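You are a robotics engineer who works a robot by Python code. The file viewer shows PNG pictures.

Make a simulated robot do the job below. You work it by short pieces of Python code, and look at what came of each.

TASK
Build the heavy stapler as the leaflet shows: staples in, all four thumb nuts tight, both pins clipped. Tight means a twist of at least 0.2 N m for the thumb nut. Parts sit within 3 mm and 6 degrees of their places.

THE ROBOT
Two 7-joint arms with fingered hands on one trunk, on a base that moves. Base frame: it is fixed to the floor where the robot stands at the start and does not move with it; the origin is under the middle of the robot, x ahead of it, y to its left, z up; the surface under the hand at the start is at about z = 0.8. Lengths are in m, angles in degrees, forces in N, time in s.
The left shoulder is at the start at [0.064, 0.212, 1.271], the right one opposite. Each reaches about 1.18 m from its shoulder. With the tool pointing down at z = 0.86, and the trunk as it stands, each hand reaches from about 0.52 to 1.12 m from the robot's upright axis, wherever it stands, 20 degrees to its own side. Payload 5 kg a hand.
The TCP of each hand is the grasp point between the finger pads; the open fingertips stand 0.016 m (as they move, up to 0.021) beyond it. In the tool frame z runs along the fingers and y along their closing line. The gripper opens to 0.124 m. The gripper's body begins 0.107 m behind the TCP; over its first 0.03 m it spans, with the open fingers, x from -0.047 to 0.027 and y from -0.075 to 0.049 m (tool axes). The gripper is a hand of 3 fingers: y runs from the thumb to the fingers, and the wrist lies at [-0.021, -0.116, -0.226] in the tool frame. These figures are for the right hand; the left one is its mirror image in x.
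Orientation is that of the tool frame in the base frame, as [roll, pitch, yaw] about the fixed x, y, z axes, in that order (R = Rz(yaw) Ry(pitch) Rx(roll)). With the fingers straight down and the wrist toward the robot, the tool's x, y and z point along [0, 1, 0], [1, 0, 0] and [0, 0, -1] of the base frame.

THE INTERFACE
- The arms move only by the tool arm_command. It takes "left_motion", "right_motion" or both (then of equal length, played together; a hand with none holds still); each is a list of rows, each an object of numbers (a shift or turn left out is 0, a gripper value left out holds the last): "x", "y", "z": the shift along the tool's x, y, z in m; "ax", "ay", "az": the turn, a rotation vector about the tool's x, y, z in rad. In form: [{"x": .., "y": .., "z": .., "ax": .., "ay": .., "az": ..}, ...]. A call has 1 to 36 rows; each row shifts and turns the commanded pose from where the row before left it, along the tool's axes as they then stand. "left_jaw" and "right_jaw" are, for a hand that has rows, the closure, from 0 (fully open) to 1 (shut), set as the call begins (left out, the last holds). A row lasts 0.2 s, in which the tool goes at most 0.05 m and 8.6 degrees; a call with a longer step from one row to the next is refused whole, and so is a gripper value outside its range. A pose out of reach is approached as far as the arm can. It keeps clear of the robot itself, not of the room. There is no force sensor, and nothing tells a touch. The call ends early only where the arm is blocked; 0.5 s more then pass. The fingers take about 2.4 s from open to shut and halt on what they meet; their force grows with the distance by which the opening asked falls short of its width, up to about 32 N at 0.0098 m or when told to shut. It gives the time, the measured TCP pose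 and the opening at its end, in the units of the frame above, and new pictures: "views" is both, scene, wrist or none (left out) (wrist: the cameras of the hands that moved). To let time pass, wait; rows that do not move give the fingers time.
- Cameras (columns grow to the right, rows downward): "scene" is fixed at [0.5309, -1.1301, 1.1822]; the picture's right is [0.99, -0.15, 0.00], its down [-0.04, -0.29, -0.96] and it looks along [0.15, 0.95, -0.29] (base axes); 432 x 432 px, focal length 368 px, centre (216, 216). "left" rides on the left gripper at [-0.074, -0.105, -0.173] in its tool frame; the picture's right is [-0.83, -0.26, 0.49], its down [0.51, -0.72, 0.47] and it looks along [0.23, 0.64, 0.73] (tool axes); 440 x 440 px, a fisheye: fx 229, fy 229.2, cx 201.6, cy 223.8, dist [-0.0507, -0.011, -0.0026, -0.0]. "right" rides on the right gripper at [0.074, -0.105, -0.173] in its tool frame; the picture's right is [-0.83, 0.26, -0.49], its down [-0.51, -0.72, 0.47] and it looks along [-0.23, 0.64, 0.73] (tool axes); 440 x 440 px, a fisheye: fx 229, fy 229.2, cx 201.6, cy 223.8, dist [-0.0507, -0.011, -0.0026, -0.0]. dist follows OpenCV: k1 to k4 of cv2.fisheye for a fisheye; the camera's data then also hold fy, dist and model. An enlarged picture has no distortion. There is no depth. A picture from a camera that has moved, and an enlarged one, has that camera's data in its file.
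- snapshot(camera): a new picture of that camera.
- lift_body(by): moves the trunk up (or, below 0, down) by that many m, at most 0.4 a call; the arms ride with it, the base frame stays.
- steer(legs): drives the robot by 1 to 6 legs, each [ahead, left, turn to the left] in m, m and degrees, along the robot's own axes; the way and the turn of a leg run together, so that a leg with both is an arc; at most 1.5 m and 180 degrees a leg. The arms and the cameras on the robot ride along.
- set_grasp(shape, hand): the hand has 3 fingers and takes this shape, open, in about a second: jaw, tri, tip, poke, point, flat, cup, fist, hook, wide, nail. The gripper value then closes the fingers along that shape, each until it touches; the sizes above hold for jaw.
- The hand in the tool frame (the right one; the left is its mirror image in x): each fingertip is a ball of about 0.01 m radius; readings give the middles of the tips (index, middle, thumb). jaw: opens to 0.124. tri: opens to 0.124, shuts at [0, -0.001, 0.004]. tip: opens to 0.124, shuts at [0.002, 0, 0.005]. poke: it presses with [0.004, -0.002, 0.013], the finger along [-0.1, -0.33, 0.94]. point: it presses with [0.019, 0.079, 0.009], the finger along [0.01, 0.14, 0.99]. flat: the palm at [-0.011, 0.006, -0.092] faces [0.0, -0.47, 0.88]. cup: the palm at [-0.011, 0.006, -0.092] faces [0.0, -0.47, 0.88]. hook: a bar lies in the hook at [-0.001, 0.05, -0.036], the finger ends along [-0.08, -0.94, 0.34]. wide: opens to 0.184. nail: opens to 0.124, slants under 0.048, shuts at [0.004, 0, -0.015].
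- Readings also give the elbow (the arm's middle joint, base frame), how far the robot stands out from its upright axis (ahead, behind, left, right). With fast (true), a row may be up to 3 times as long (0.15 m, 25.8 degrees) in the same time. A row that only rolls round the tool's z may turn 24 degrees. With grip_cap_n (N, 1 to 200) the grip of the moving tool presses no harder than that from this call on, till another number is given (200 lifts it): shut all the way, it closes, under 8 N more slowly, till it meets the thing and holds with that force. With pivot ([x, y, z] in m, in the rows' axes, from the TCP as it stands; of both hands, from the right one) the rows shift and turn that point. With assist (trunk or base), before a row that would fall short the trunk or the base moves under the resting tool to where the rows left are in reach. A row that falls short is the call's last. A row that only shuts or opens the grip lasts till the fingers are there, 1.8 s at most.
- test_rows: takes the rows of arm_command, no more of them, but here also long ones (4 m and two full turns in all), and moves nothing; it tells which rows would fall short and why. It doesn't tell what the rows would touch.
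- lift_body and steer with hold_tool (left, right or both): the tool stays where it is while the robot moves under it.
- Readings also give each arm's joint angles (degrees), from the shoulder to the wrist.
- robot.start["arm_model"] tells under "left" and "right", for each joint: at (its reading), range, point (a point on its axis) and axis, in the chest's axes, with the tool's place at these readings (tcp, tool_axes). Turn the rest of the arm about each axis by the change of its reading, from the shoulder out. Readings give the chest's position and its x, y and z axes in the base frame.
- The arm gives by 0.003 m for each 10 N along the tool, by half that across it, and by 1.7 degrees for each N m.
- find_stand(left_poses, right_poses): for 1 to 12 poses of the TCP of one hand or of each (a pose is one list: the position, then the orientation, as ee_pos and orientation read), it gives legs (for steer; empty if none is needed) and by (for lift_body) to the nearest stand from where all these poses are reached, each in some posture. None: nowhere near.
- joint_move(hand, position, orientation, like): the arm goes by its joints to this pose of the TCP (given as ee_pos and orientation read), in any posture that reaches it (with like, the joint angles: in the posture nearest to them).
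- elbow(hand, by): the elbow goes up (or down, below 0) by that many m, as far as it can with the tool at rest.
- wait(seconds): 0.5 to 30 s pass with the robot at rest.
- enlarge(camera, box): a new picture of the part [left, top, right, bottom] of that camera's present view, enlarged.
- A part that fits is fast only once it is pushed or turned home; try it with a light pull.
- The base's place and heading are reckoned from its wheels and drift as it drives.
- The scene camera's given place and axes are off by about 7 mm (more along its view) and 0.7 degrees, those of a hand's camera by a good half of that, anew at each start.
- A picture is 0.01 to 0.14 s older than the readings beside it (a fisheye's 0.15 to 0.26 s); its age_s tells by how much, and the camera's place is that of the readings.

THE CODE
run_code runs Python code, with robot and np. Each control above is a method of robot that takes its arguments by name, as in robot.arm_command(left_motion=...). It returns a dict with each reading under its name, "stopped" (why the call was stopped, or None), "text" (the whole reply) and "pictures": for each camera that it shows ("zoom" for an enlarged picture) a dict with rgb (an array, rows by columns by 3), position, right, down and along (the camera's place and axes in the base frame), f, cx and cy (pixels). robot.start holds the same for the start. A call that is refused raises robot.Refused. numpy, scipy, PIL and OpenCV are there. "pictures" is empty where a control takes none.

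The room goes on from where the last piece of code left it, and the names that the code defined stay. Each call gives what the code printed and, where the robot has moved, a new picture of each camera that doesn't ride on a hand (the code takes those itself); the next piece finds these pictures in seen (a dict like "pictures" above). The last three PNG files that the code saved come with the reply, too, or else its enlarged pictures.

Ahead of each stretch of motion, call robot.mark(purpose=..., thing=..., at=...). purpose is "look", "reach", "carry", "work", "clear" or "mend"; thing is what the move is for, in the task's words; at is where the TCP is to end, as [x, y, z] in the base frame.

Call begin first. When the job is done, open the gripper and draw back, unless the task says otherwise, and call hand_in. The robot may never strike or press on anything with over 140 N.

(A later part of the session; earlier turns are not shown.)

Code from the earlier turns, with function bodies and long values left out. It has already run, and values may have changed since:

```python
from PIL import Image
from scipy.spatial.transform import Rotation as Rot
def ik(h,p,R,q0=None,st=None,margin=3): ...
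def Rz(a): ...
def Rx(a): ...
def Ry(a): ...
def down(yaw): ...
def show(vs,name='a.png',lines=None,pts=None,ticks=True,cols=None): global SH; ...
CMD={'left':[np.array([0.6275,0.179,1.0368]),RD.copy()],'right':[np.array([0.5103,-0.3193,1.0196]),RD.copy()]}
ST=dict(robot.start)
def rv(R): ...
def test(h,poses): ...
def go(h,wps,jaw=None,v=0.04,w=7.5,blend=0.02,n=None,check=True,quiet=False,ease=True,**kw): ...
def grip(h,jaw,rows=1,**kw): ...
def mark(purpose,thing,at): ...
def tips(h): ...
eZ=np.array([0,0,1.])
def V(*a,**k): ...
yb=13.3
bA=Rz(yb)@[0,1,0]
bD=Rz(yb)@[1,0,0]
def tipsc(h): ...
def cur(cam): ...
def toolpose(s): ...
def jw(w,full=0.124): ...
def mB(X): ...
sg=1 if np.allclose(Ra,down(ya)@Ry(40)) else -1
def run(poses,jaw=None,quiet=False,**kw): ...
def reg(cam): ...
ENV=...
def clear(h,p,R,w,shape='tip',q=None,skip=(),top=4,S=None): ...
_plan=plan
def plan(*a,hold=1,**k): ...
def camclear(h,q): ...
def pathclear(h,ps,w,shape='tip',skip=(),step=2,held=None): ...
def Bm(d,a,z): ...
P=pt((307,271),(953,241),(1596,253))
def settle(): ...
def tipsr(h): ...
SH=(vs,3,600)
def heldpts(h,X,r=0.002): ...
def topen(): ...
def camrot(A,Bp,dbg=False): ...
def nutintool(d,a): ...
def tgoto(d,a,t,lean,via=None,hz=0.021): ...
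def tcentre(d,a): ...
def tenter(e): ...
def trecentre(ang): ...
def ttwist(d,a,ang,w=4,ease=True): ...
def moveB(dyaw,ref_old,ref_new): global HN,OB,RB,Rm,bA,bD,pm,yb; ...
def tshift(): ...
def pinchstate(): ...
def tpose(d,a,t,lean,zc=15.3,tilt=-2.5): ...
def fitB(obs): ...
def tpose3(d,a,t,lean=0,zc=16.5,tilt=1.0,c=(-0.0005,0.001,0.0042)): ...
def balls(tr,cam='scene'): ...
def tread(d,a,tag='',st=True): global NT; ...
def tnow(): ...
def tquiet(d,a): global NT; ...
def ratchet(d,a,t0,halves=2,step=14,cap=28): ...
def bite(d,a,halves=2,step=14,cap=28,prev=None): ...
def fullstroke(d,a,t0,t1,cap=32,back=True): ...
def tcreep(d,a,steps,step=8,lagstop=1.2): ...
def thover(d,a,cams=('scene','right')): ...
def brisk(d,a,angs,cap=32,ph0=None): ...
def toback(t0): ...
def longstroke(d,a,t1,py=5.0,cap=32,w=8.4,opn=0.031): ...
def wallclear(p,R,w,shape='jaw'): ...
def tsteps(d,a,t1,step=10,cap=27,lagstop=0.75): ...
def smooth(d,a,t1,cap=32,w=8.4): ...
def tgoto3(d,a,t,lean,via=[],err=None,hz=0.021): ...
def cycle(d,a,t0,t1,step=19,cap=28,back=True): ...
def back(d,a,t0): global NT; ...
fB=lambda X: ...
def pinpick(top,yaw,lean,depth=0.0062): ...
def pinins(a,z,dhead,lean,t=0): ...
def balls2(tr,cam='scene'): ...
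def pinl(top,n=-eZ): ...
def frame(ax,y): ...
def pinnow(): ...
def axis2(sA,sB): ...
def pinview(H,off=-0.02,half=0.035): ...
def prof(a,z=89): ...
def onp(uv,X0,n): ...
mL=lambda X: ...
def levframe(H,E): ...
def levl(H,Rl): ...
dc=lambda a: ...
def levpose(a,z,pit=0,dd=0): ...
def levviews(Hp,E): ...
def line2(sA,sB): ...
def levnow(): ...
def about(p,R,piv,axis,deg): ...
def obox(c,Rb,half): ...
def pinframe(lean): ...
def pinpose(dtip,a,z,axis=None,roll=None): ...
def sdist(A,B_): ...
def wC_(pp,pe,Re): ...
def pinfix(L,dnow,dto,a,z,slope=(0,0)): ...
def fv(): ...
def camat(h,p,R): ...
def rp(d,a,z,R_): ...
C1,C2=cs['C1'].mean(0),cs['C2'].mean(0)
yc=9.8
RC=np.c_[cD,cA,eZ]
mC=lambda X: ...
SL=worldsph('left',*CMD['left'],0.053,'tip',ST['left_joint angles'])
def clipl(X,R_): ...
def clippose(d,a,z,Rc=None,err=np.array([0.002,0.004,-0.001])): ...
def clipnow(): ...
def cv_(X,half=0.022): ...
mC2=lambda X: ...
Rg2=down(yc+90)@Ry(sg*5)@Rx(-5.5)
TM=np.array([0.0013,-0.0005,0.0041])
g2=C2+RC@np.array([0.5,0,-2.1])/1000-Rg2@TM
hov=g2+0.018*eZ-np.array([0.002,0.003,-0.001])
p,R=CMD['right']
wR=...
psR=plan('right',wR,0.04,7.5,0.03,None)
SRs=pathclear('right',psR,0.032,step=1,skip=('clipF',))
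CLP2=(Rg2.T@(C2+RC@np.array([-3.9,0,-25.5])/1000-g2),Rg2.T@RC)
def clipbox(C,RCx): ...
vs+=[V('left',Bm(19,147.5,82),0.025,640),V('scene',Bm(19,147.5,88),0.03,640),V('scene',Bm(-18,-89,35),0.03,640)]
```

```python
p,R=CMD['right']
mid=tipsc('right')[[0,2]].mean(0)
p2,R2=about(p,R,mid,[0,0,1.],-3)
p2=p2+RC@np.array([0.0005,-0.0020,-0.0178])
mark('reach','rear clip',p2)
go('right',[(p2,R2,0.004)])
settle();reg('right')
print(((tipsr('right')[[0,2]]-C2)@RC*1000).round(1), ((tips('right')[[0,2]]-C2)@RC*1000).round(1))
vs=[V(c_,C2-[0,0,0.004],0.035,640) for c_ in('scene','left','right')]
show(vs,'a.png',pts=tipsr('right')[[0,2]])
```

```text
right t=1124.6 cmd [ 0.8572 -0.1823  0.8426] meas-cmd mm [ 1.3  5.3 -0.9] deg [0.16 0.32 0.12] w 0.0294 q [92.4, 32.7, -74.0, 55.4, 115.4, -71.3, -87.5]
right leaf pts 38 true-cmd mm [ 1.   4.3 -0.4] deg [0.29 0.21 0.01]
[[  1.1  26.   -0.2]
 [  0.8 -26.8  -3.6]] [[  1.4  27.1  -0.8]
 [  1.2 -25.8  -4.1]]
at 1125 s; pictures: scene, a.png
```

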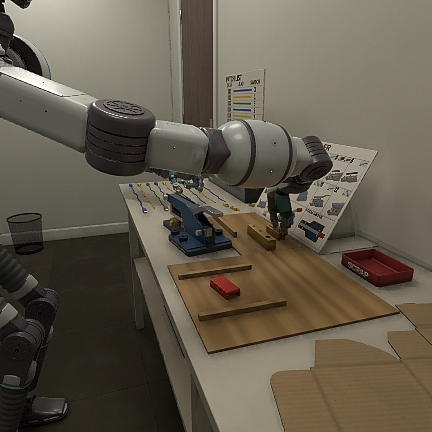

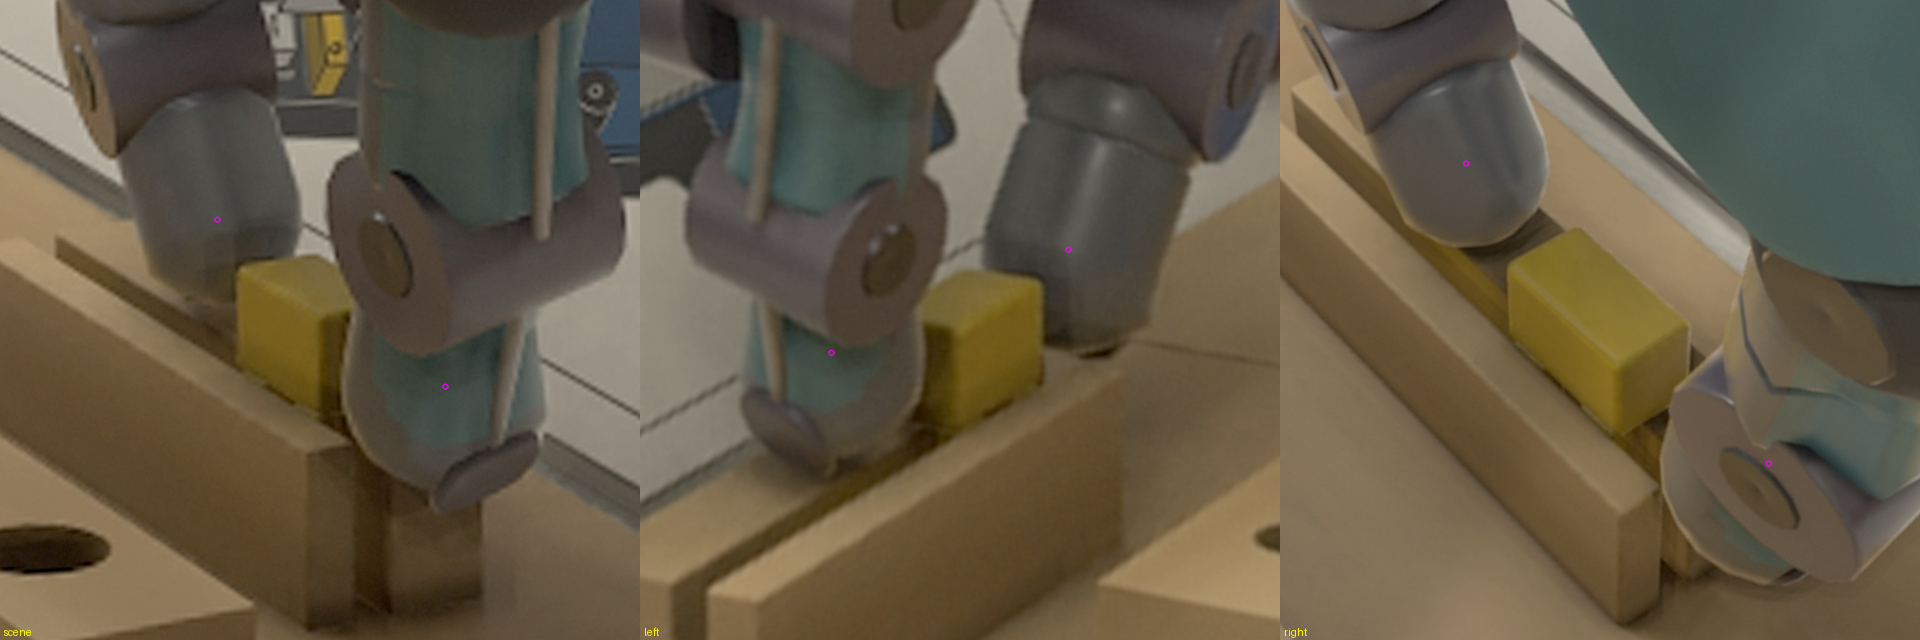

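```python
grip('right',1.0,rows=1,grip_cap_n=6)
settle();reg('right')
print(ST['right_gripper_width'],((tipsr('right')[[0,2]]-C2)@RC*1000).round(1), ((tips('right')[[0,2]]-C2)@RC*1000).round(1))
vs=[V(c_,C2-[0,0,0.004],0.03,640) for c_ in('scene','left','right')]
show(vs,'a.png',pts=tipsr('right')[[0,2]],lines=clipbox(C2,RC))
```

```text
right t=1126.3 cmd [ 0.8572 -0.1823  0.8426] meas-cmd mm [ 0.8  3.7 -0.8] deg [0.16 0.32 0.12] w 0.0129 q [92.5, 32.7, -74.0, 55.4, 115.4, -71.4, -87.5]
right leaf pts 46 true-cmd mm [1.1 4.1 0.1] deg [ 0.31  0.17 -0.01]
0.0115 [[ -0.2  13.4  -1.1]
 [  0.8 -18.6  -1.6]] [[ -0.6  12.9  -2.1]
 [  0.5 -19.1  -2.6]]
at 1127 s; pictures: scene, a.png
```

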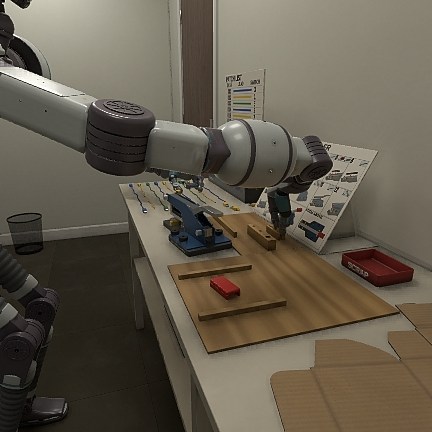

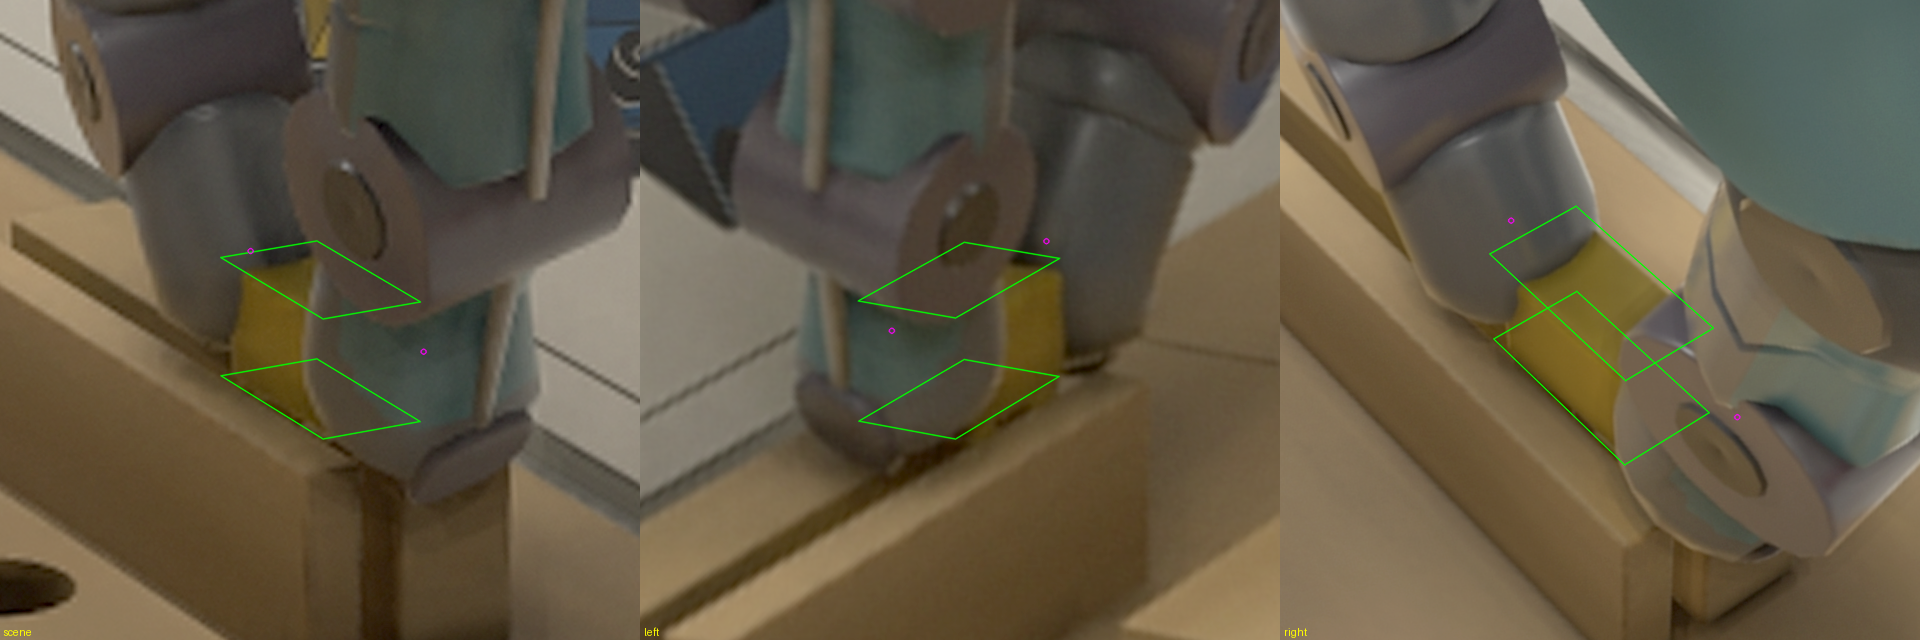

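```python
p,R=CMD['right']
mark('carry','rear clip',p+[0,0,0.03])
go('right',[(p+[0,0,0.016],R,0.003),(p+[0,0,0.03],R,0.006)],blend=0.002)
settle();reg('right')
print(ST['right_gripper_width'],((tipsr('right')[[0,2]]-C2)@RC*1000).round(1))
CLP=CLP2
X=tipsr('right')[[0,2]].mean(0)-[0,0,0.01]
cv_(X,0.025)
```

```text
right t=1129.1 cmd [ 0.8572 -0.1823  0.8726] meas-cmd mm [ 2.7  4.8 -0.9] deg [0.16 0.32 0.12] w 0.0109 q [93.8, 33.5, -73.1, 57.2, 114.9, -72.6, -85.3]
right leaf pts 40 true-cmd mm [ 2.5  4.1 -1.1] deg [0.32 0.17 0.02]
0.0109 [[  1.1  13.1  27.7]
 [  2.2 -18.8  27.2]]
at 1130 s; pictures: scene, a.png
```

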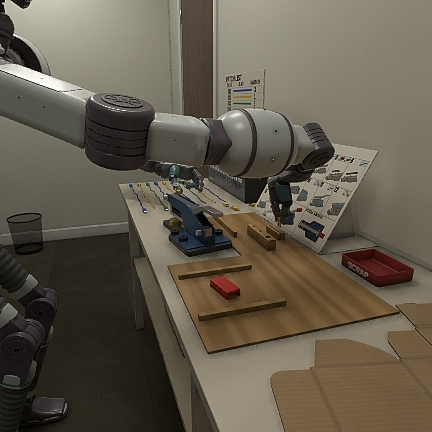

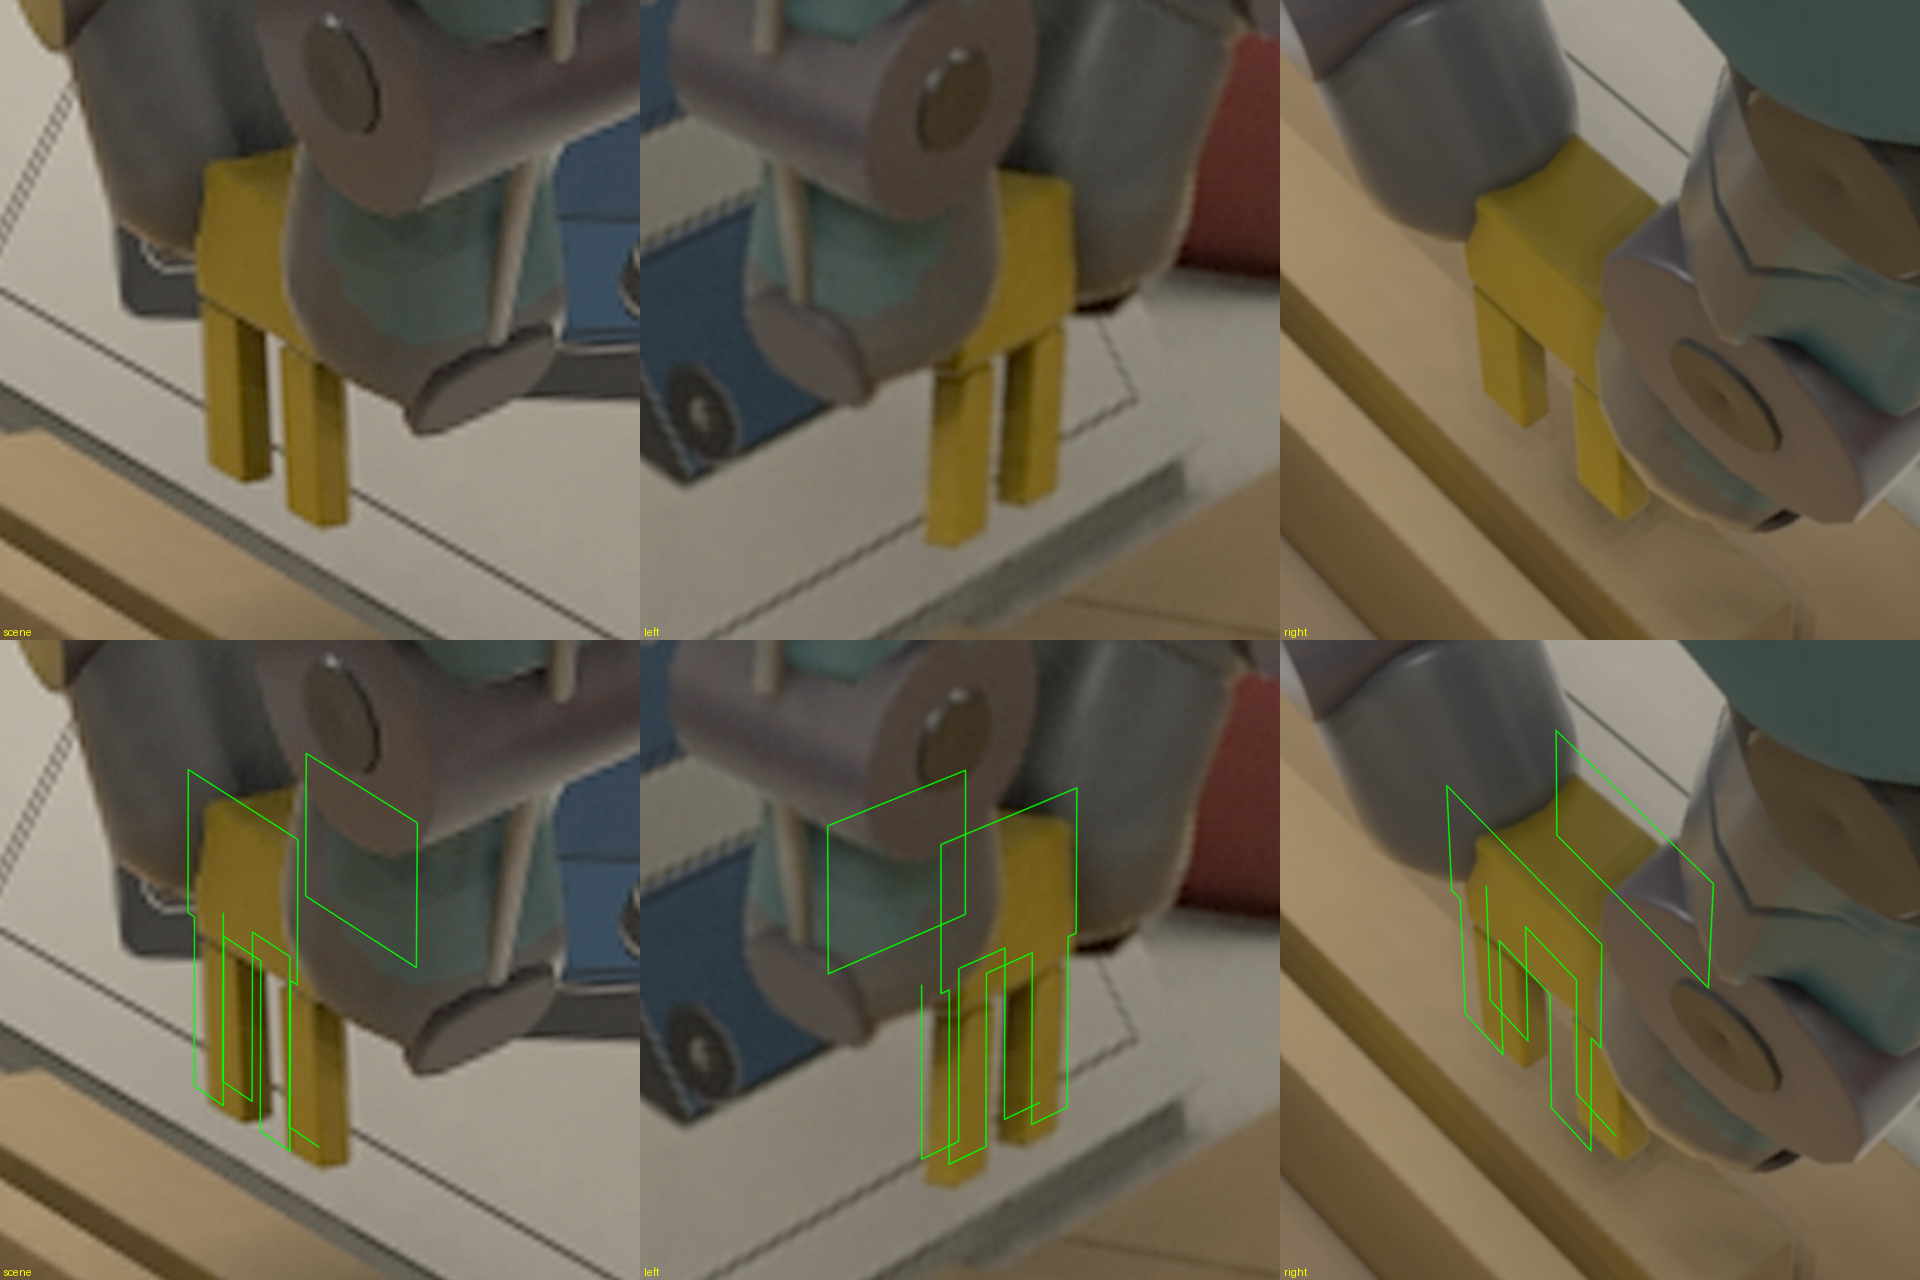

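```python
from scipy.optimize import least_squares
vs=SH[0][:3]
obs=[(0,(-1.25,8.8,0),(209,462)),(0,(-1.25,3.4,0),(243,483)),(0,(1.25,3.4,0),(271,476)),(0,(-1.25,-3.4,0),(288,509)),(0,(-1.25,-8.8,0),(323,528)),(0,(1.25,-8.8,0),(348,521)),(0,(-1.25,8.8,14),(204,303)),(0,(-1.25,-3.4,14),(282,347)),
(1,(1.25,8.8,0),(925,541)),(1,(-1.25,8.8,0),(950,547)),(1,(-1.25,3.4,0),(986,530)),(1,(1.25,-3.4,0),(1000,500)),(1,(-1.25,-3.4,0),(1023,506)),(1,(-1.25,-8.8,0),(1056,490)),(1,(-1.25,3.4,14),(991,365)),(1,(-1.25,-8.8,14),(1063,325)),
(2,(-1.25,8.8,0),(1485,390)),(2,(-1.25,3.4,0),(1524,429)),(2,(1.25,3.4,0),(1548,414)),(2,(-1.25,-3.4,0),(1580,477)),(2,(-1.25,-8.8,0),(1624,520)),(2,(1.25,-8.8,0),(1647,504)),(2,(-1.25,8.8,14),(1474,287)),(2,(-1.25,-3.4,14),(1573,377))]
def fitpose(vs,obs,X0,R0,offs=True):
    def res(x):
        R=Rot.from_rotvec(x[3:6]).as_matrix()@R0;X=X0+x[:3]/1000;o=[]
        for i,m,uv in obs:
            o+=list(P(vs[i],np.array([X+R@np.array(m)/1000]))[0]-(np.array(uv)-[640*(i%3),640*(i//3)])+(x[6+2*i:8+2*i] if offs else 0))
        return np.r_[o,x[6:]*0.3]
    s=least_squares(res,np.zeros(6+2*len(vs)));x=s.x
    print('rms px',np.sqrt((s.fun**2).mean()).round(1),'offs',x[6:].round(1))
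    return X0+x[:3]/1000,Rot.from_rotvec(x[3:6]).as_matrix()@R0
X0,R0=clipnow()
Xf,Rf=fitpose(vs,obs,X0,R0)
print(((Xf-C2)@RC*1000).round(1),np.degrees(rv(RC.T@Rf)).round(1))
pt_,Rt=toolpose(cur('right'));CLP=(Rt.T@(Xf-pt_),Rt.T@Rf);print(CLP)
show(vs,'a.png',lines=clipl(Xf,Rf))
print(((tipsr('right')[[0,2]]-Xf)@Rf*1000).round(1))
```

```text
rms px 2.1 offs [-0.2 -8.4  6.2  3.9  1.7 -1.6]
[-1.2 -1.5  2.5] [ 1.  -3.1  1.6]
(array([ 0.0063, -0.0038,  0.0291]), array([[-0.9963,  0.0793, -0.0328],
       [ 0.0765,  0.9938,  0.0802],
       [ 0.039 ,  0.0774, -0.9962]]))
[[  4.1  15.   24.8]
 [  4.2 -17.   24.8]]
at 1130 s; pictures: a.png
```

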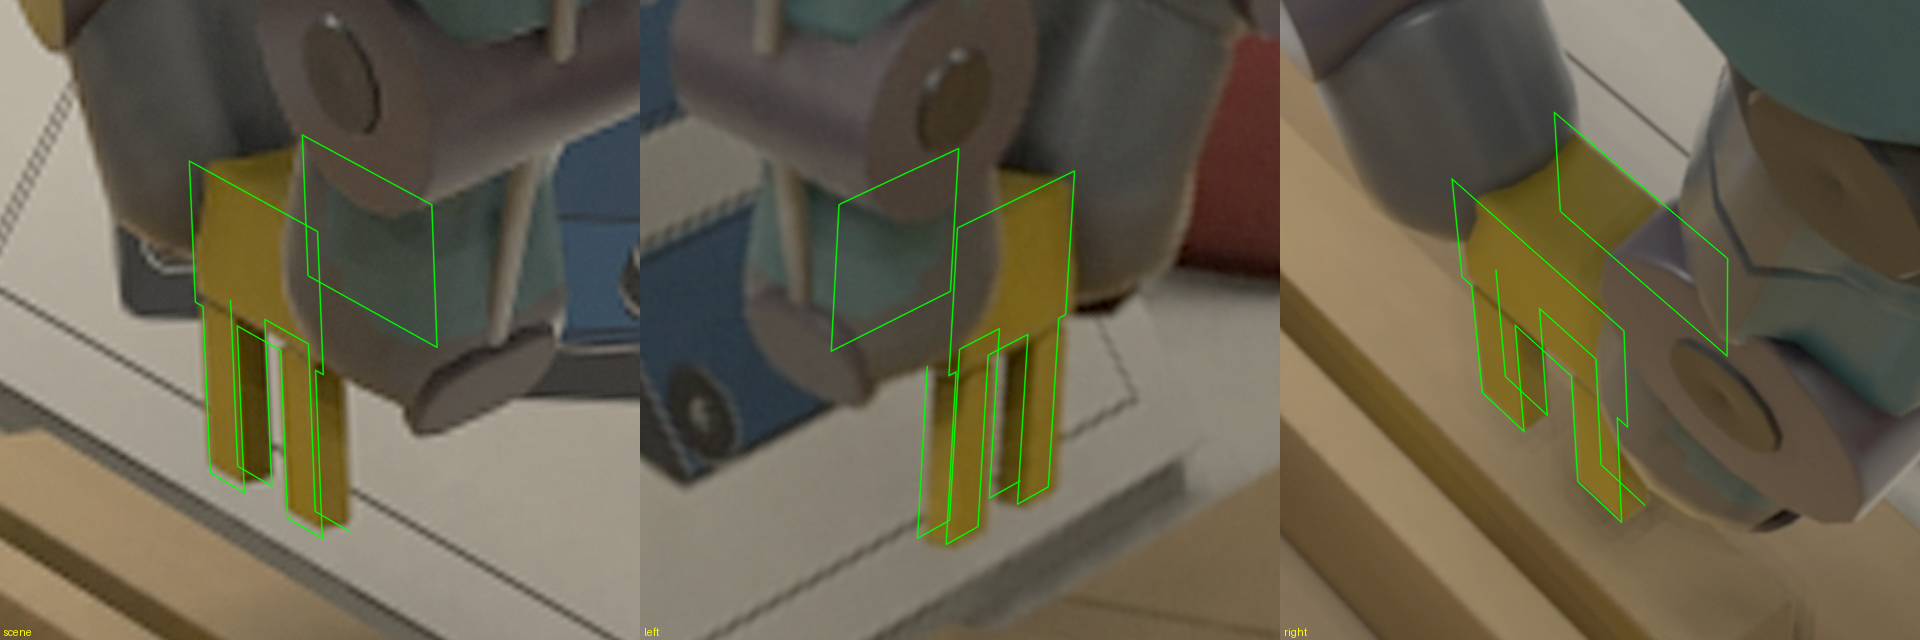

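```python
Rc12=Rz(yb+0.6)@Ry(12)
print(Rc12[:,2]@RB)
err=np.array([0.002,0.004,-0.001])
pH,RH=clippose(25,-90,52,Rc12,err)
pH2,_=clippose(45,-90,95,Rc12,err)
p,R=CMD['right']
w1=[(p+[-0.01,0,0.035],R),(pH2,RH),(pH,RH,0.012)]
ps=plan('right',w1,0.035,6,0.02,None)
print(test('right',ps))
hp=heldpts('right',np.vstack(clipl(p+R@CLP[0],R@CLP[1])))
_=pathclear('right',ps,0.011,'tip',skip=('clip2',),held=hp,step=1)
pE,RE=clippose(17.7,-90,29.5,Rc12,err*0)
ps2=_plan('right',[(pE,RE)],0.004,6,0.02,None,start=(pH,RH))
_=pathclear('right',ps2,0.011,'tip',skip=('clip2',),step=1)
_=pathclear('right',ps2[-1:],0.028,'tip',skip=('clip2',),step=1)
print(pH,pH2,RH)
```

```text
[0.2079 0.0022 0.9781]
True
right 12 rows; ik err 0.0 end q [ 93.  48. -77.  85. 118. -82. -72.] cam 4 [('plateB', (3.0, 10)), ('pinR', (7.7, 10)), ('lever', (9.2, 10)), ('clipholder', (23.9, 0))]
right 8 rows; ik err 0.0 end q [ 90.  48. -76.  85. 116. -81. -73.] cam 6 [('pinR', (1.5, 7)), ('plateB', (2.5, 7)), ('lever', (6.9, 7))]
right 1 rows; ik err 0.0 end q [ 91.  48. -77.  85. 117. -80. -73.] cam 6 [('plateB', (3.0, 0)), ('lever', (6.5, 0)), ('pinR', (7.5, 0))]
[ 0.6719 -0.2086  0.8989] [ 0.6906 -0.2017  0.9419] [[-0.9448 -0.2702 -0.1855]
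 [-0.2771  0.9608  0.0118]
 [ 0.175   0.0626 -0.9826]]
at 1130 s; pictures: scene
```

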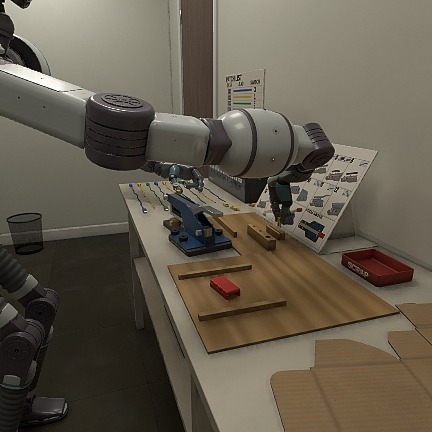

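```python
mark('carry','rear clip',pH)
run({'right':ps})
settle();reg('right')
Xn,Rn=clipnow();print(mB(Xn),np.degrees(rv(RB.T@Rn)).round(1),ST['right_gripper_width'])
cv_(Bm(21,-90,48),0.028)
```

```text
right t=1132.1 cmd [ 0.6719 -0.2086  0.8989] meas-cmd mm [ 2.   5.8 -0.7] deg [ 0.45  0.05 -0.23] w 0.0111 q [93.4, 47.9, -78.0, 84.8, 118.7, -80.6, -71.9]
right leaf pts 17 true-cmd mm [ 1.7  6.4 -0.5] deg [ 0.47  0.13 -0.25]
[ 25.6 -87.4  52.5] [ 0.4 12.   0.4] 0.0111
at 1133 s; pictures: scene, a.png
```

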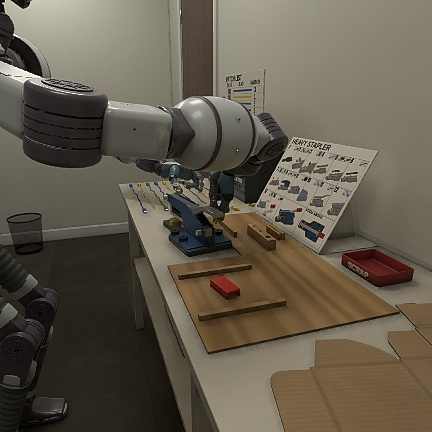

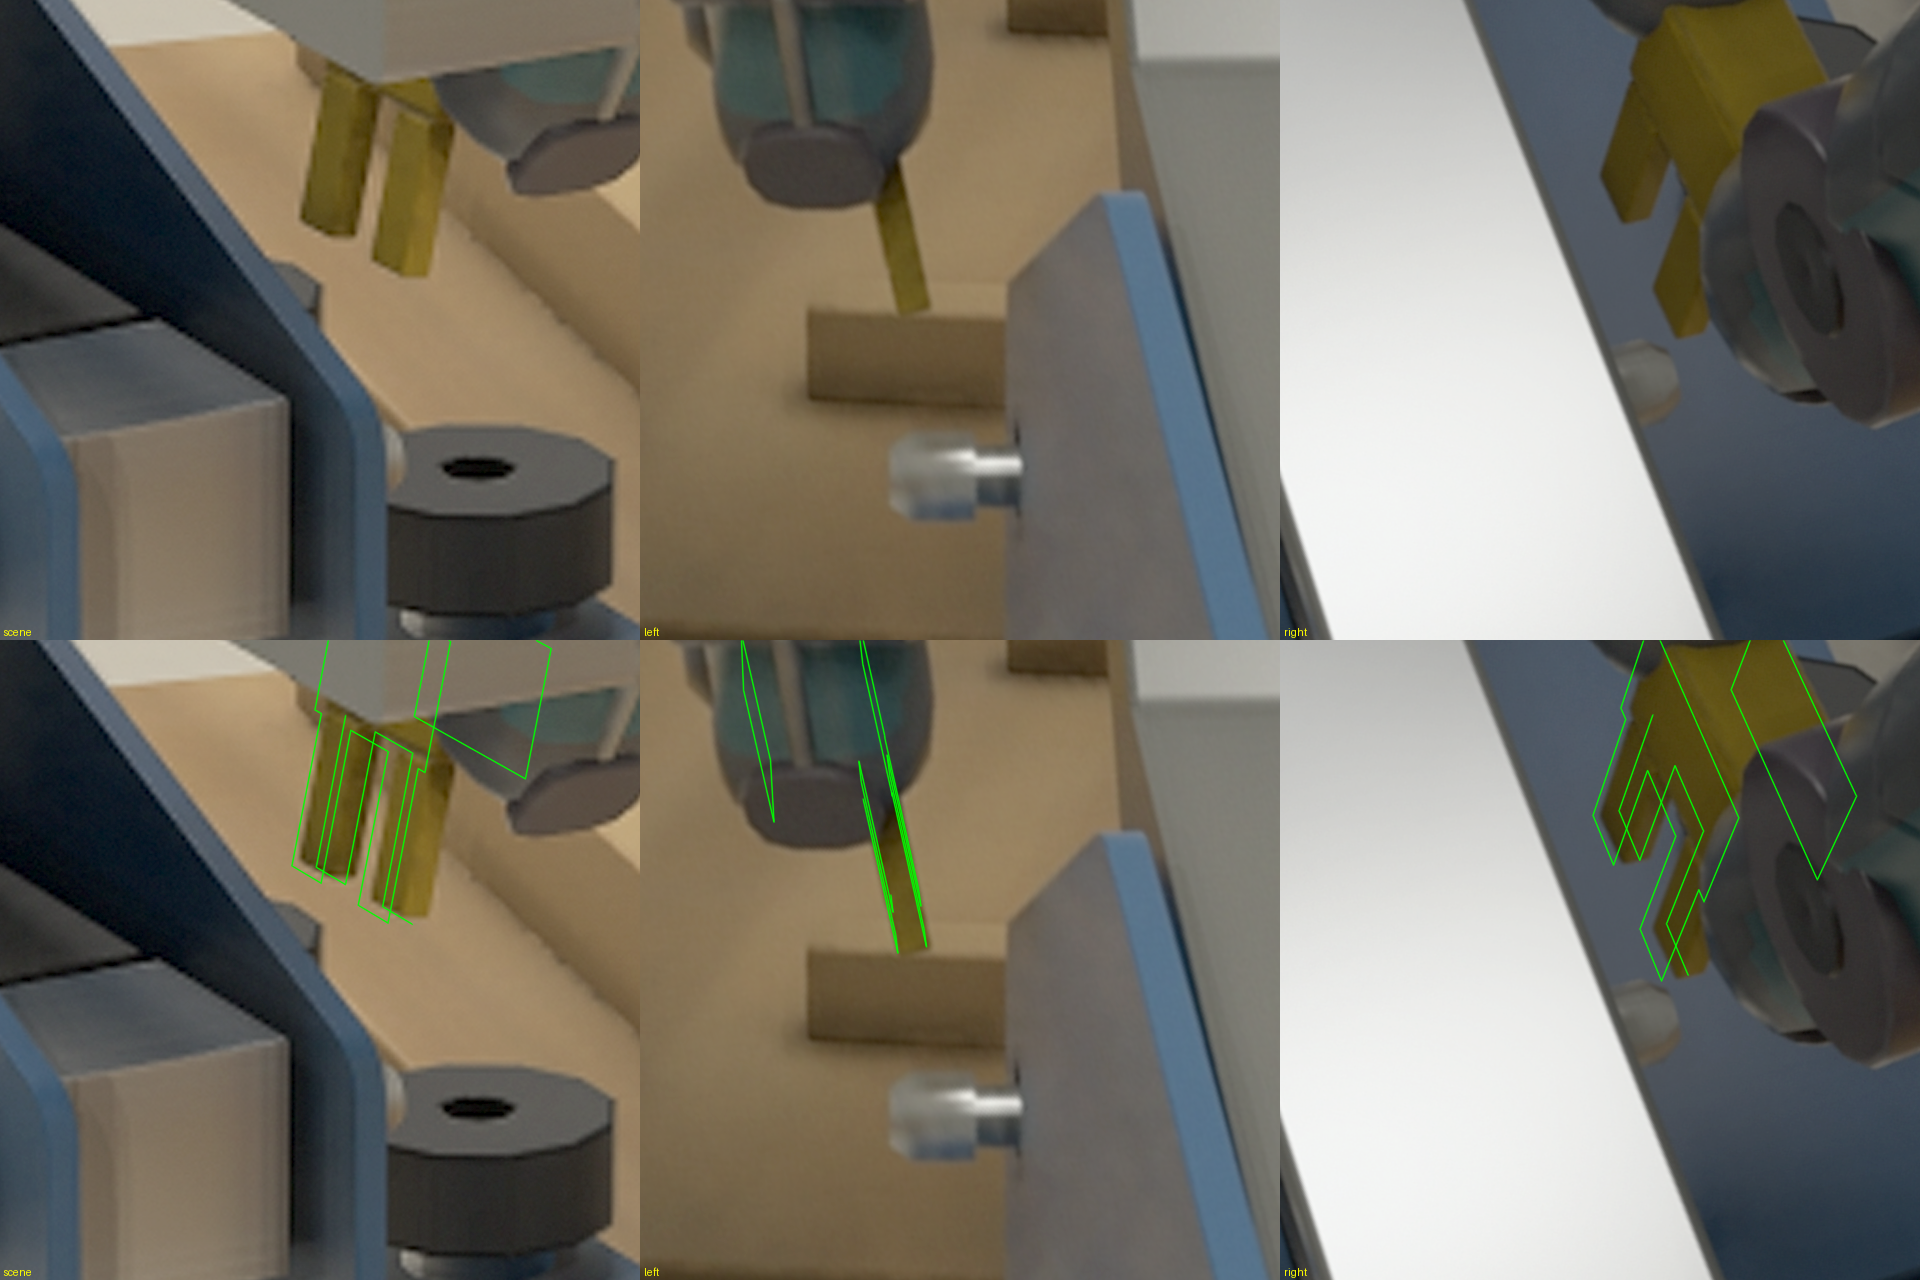

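```python
vs=SH[0][:3]
obs=[(0,(-1.25,8.8,0),(300,217)),(0,(-1.25,3.4,0),(332,238)),(0,(1.25,3.4,0),(355,236)),(0,(-1.25,-3.4,0),(371,258)),(0,(-1.25,-8.8,0),(404,277)),(0,(1.25,-8.8,0),(428,275)),(0,(-1.25,-3.4,14),(396,106)),(0,(-1.25,-8.8,14),(430,126)),
(1,(1.25,8.8,0),(902,316)),(1,(-1.25,8.8,0),(930,308)),(1,(-1.25,8.8,12.5),(900,162)),
(2,(-1.25,8.8,0),(1601,177)),(2,(-1.25,3.4,0),(1623,223)),(2,(1.25,3.4,0),(1648,217)),(2,(-1.25,-3.4,0),(1653,292)),(2,(-1.25,-8.8,0),(1678,338)),(2,(1.25,-8.8,0),(1705,331)),(2,(-1.25,8.8,14),(1636,82)),(2,(-1.25,-3.4,14),(1690,198))]
X0,R0=clipnow()
Xf,Rf=fitpose(vs,obs,X0,R0)
print(mB(Xf),np.degrees(rv(RB.T@Rf)).round(1))
def pinl(a0,z0):
    th=np.linspace(0,2*np.pi,25)
    return [(np.array([Bm(d,a0+r*np.cos(t),z0+r*np.sin(t)) for t in th]),(255,0,0)) for d,r in[(16.1,2.6),(20.8,4),(26.3,4),(28.3,2.7)]]
vs2=[V(c_,Bm(22,-90,42),0.018,640) for c_ in('scene','left','right')]
show(vs2+vs2,'a.png');I0=Image.open('a.png').copy();show(vs2+vs2,'a.png',lines=clipl(Xf,Rf)+pinl(-90,35));I1=Image.open('a.png').copy();I1.paste(I0.crop((0,0,1920,640)),(0,0));I1.save('a.png')
```

```text
rms px 1.9 offs [ 2.6 -4.7  8.2  2.5  3.4  2.3]
[ 26.4 -87.3  52.6] [ 1.5 10.9  3. ]
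at 1133 s; pictures: a.png
```

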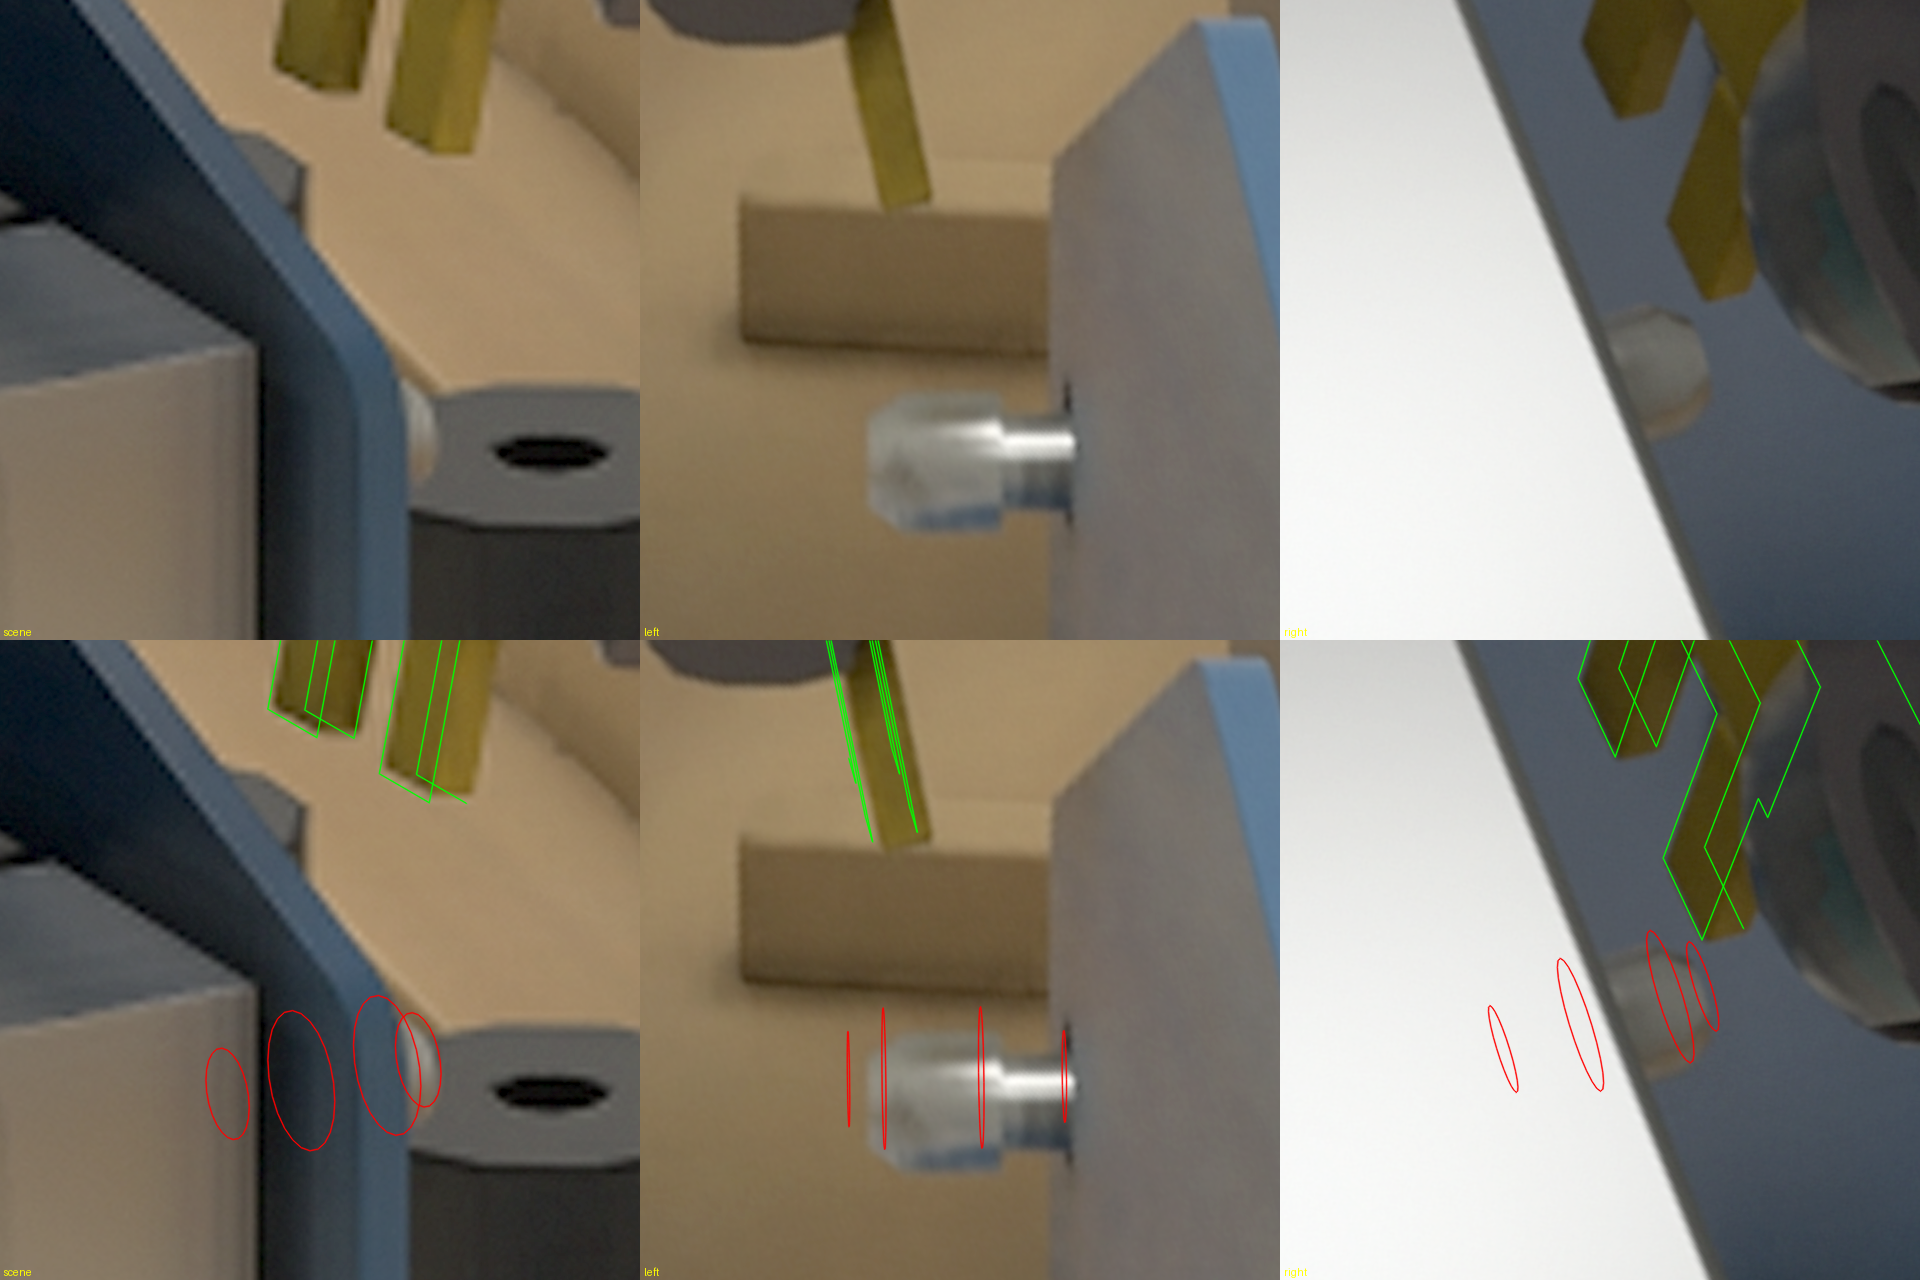

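```python
def jac(v,X): return np.array([P(v,np.array([X+e*0.001]))[0]-P(v,np.array([X]))[0] for e in RB.T]).T
X=Bm(24,-90,35)
Js=[jac(v,X) for v in vs2]
for J in Js: print(J.round(1))
dl=np.array([-8,24,7,20,-8,9.])
A=np.vstack(Js);s,*_=np.linalg.lstsq(A,dl,rcond=None);print(s.round(2),(A@s-dl).round(1))
```

```text
[[ 15.6  -8.4   0. ]
 [ -2.8  -5.2 -16.7]]
[[-17.7   0.6  -0. ]
 [  0.2   5.7 -16.8]]
[[ 16.3  -5.8   0.1]
 [ -5.1 -14.4  -8.2]]
[-0.42  0.14 -1.26] [ 0.3 -2.5  0.5  1.8  0.2  1.4]
at 1133 s; pictures: none, as the robot has not moved
```

```python
pt_,Rt=toolpose(cur('right'));CLP=(Rt.T@(Xf-pt_),Rt.T@Rf)
p,R=CMD['right']
piv=p+(Xf-pt_)
p2,R2=about(p,R,piv,[0,0,1.],-1.4);p2,R2=about(p2,R2,piv,bD,-1.0)
dlt=RB@(np.array([18.7,-89.9,40.2])-mB(Xf))/1000
p2=p2+dlt
mark('carry','rear clip',p2)
go('right',[(p2+[0,0,0.004]+bD*0.001,R2,0.003),(p2,R2,0.002)],blend=0.003)
settle();reg('right')
Xn,Rn=clipnow();print(mB(Xn),np.degrees(rv(RB.T@Rn)).round(1),ST['right_gripper_width'])
def rv2(X=None,half=0.018):
    global vs2
    vs2=[V(c_,Bm(22,-90,42) if X is None else X,half,640) for c_ in('scene','left','right')]
    show(vs2+vs2,'a.png');I0=Image.open('a.png').copy();show(vs2+vs2,'a.png',lines=clipl(*clipnow())+pinl(-89.9,33.7));I1=Image.open('a.png').copy();I1.paste(I0.crop((0,0,1920,640)),(0,0));I1.save('a.png')
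rv2()
```

```text
right t=1134.6 cmd [ 0.6655 -0.2135  0.8865] meas-cmd mm [-0.2  6.1 -1.7] deg [ 0.16  0.06 -0.2 ] w 0.0116 q [92.5, 48.9, -78.2, 86.3, 117.0, -79.1, -70.6]
right leaf pts 15 true-cmd mm [ 0.   5.7 -0.3] deg [ 0.13  0.18 -0.08]
[ 16.8 -90.1  40.4] [ 0.3 11.1  1.6] 0.0116
at 1135 s; pictures: scene, a.png
```

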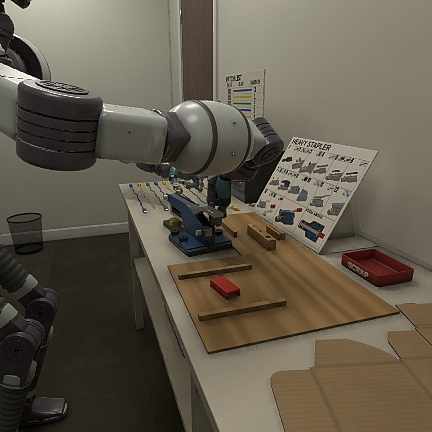

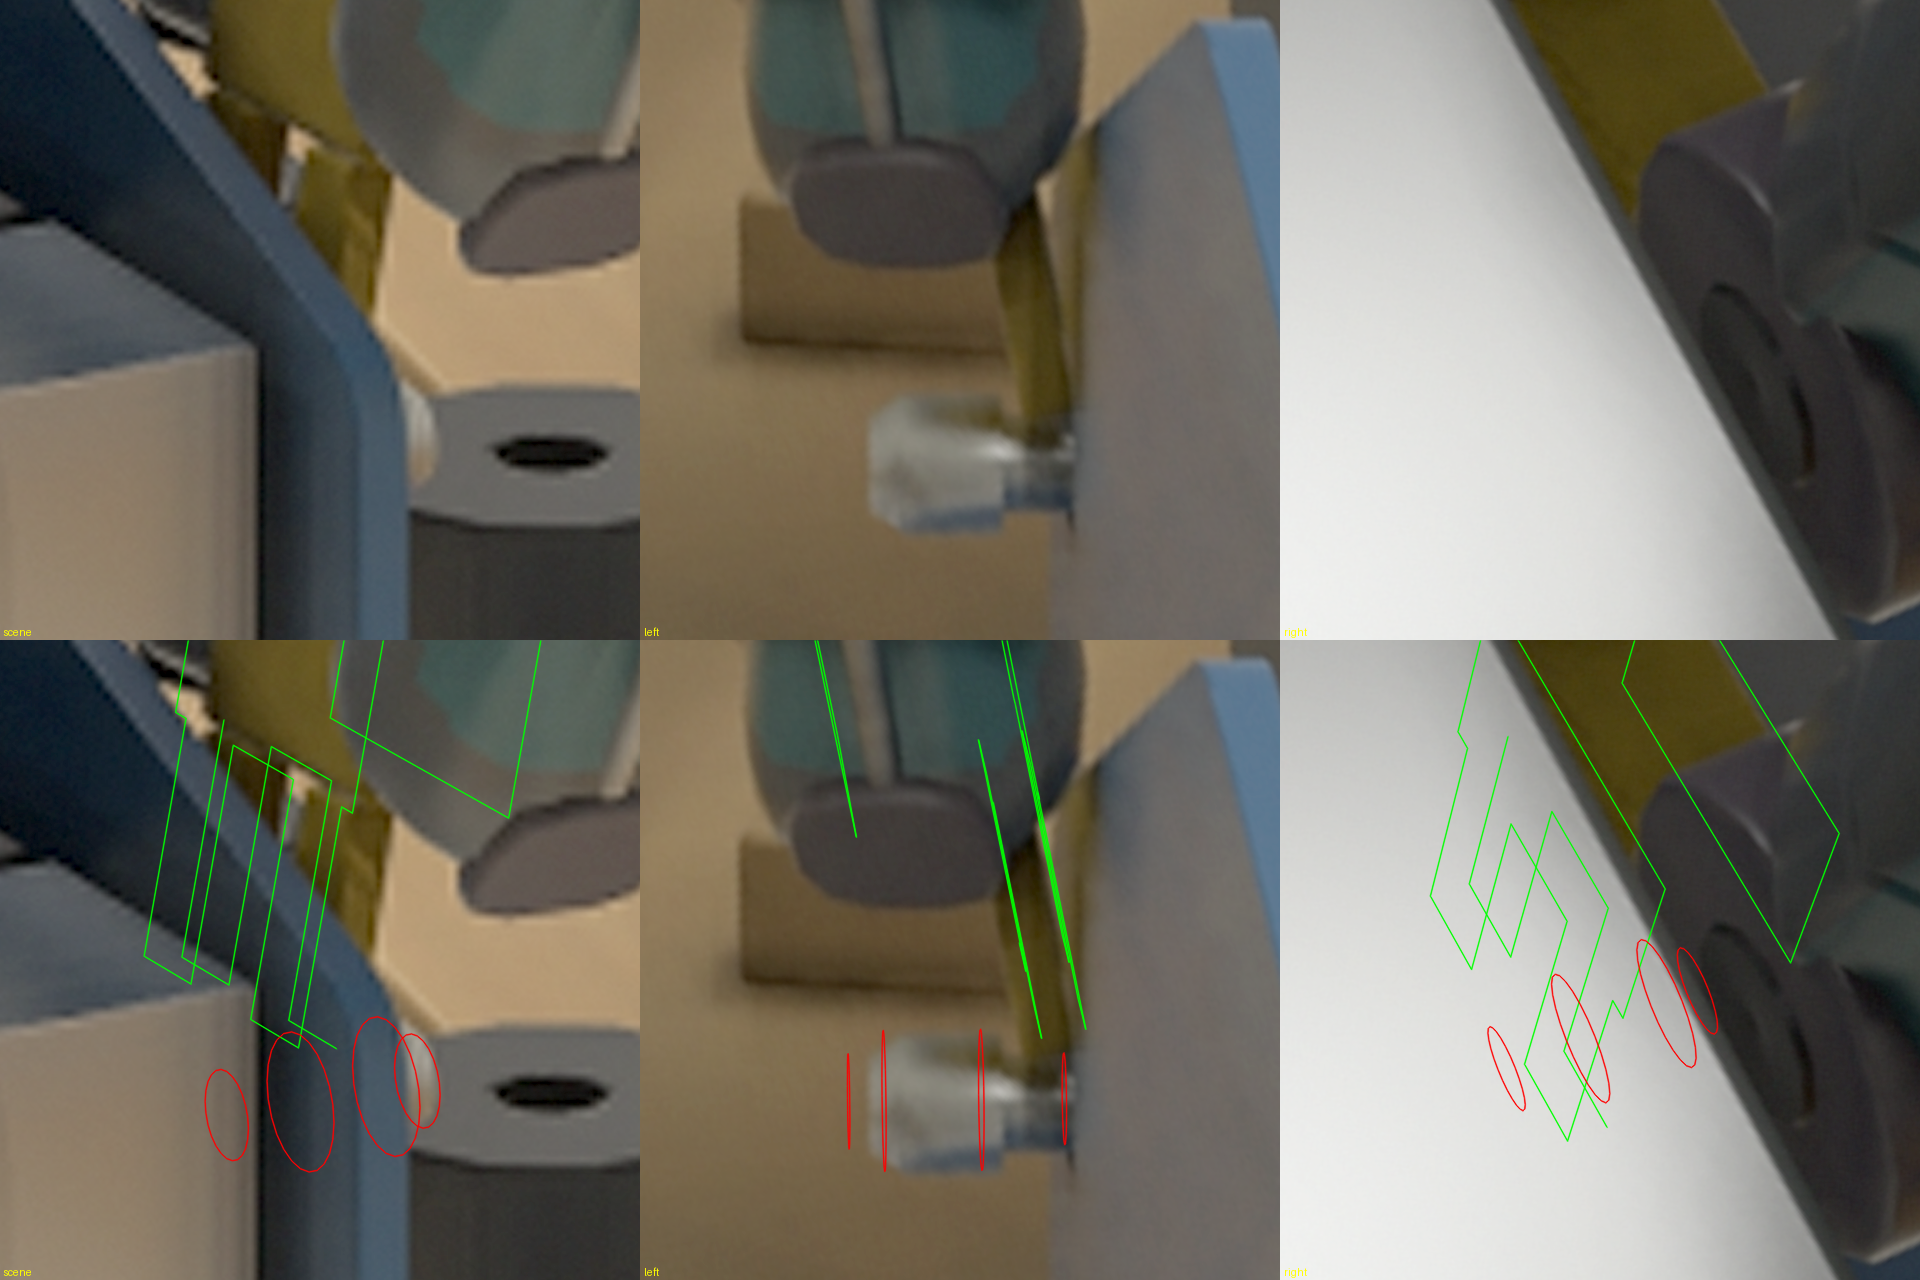

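```python
old=vs[:2]
Xt=tipsr('right')
o2=[V(c_,Bm(29,-90,66),0.018,640,s=v_['s'],T=v_['T']) for c_,v_ in zip(('scene','left'),old)]
n2=[V(c_,Bm(29-9.6,-90-2.8,66-12.2),0.018,640) for c_ in('scene','left')]
show(o2+n2,'a.png',cols=2)
```

```text
at 1135 s; pictures: a.png
```

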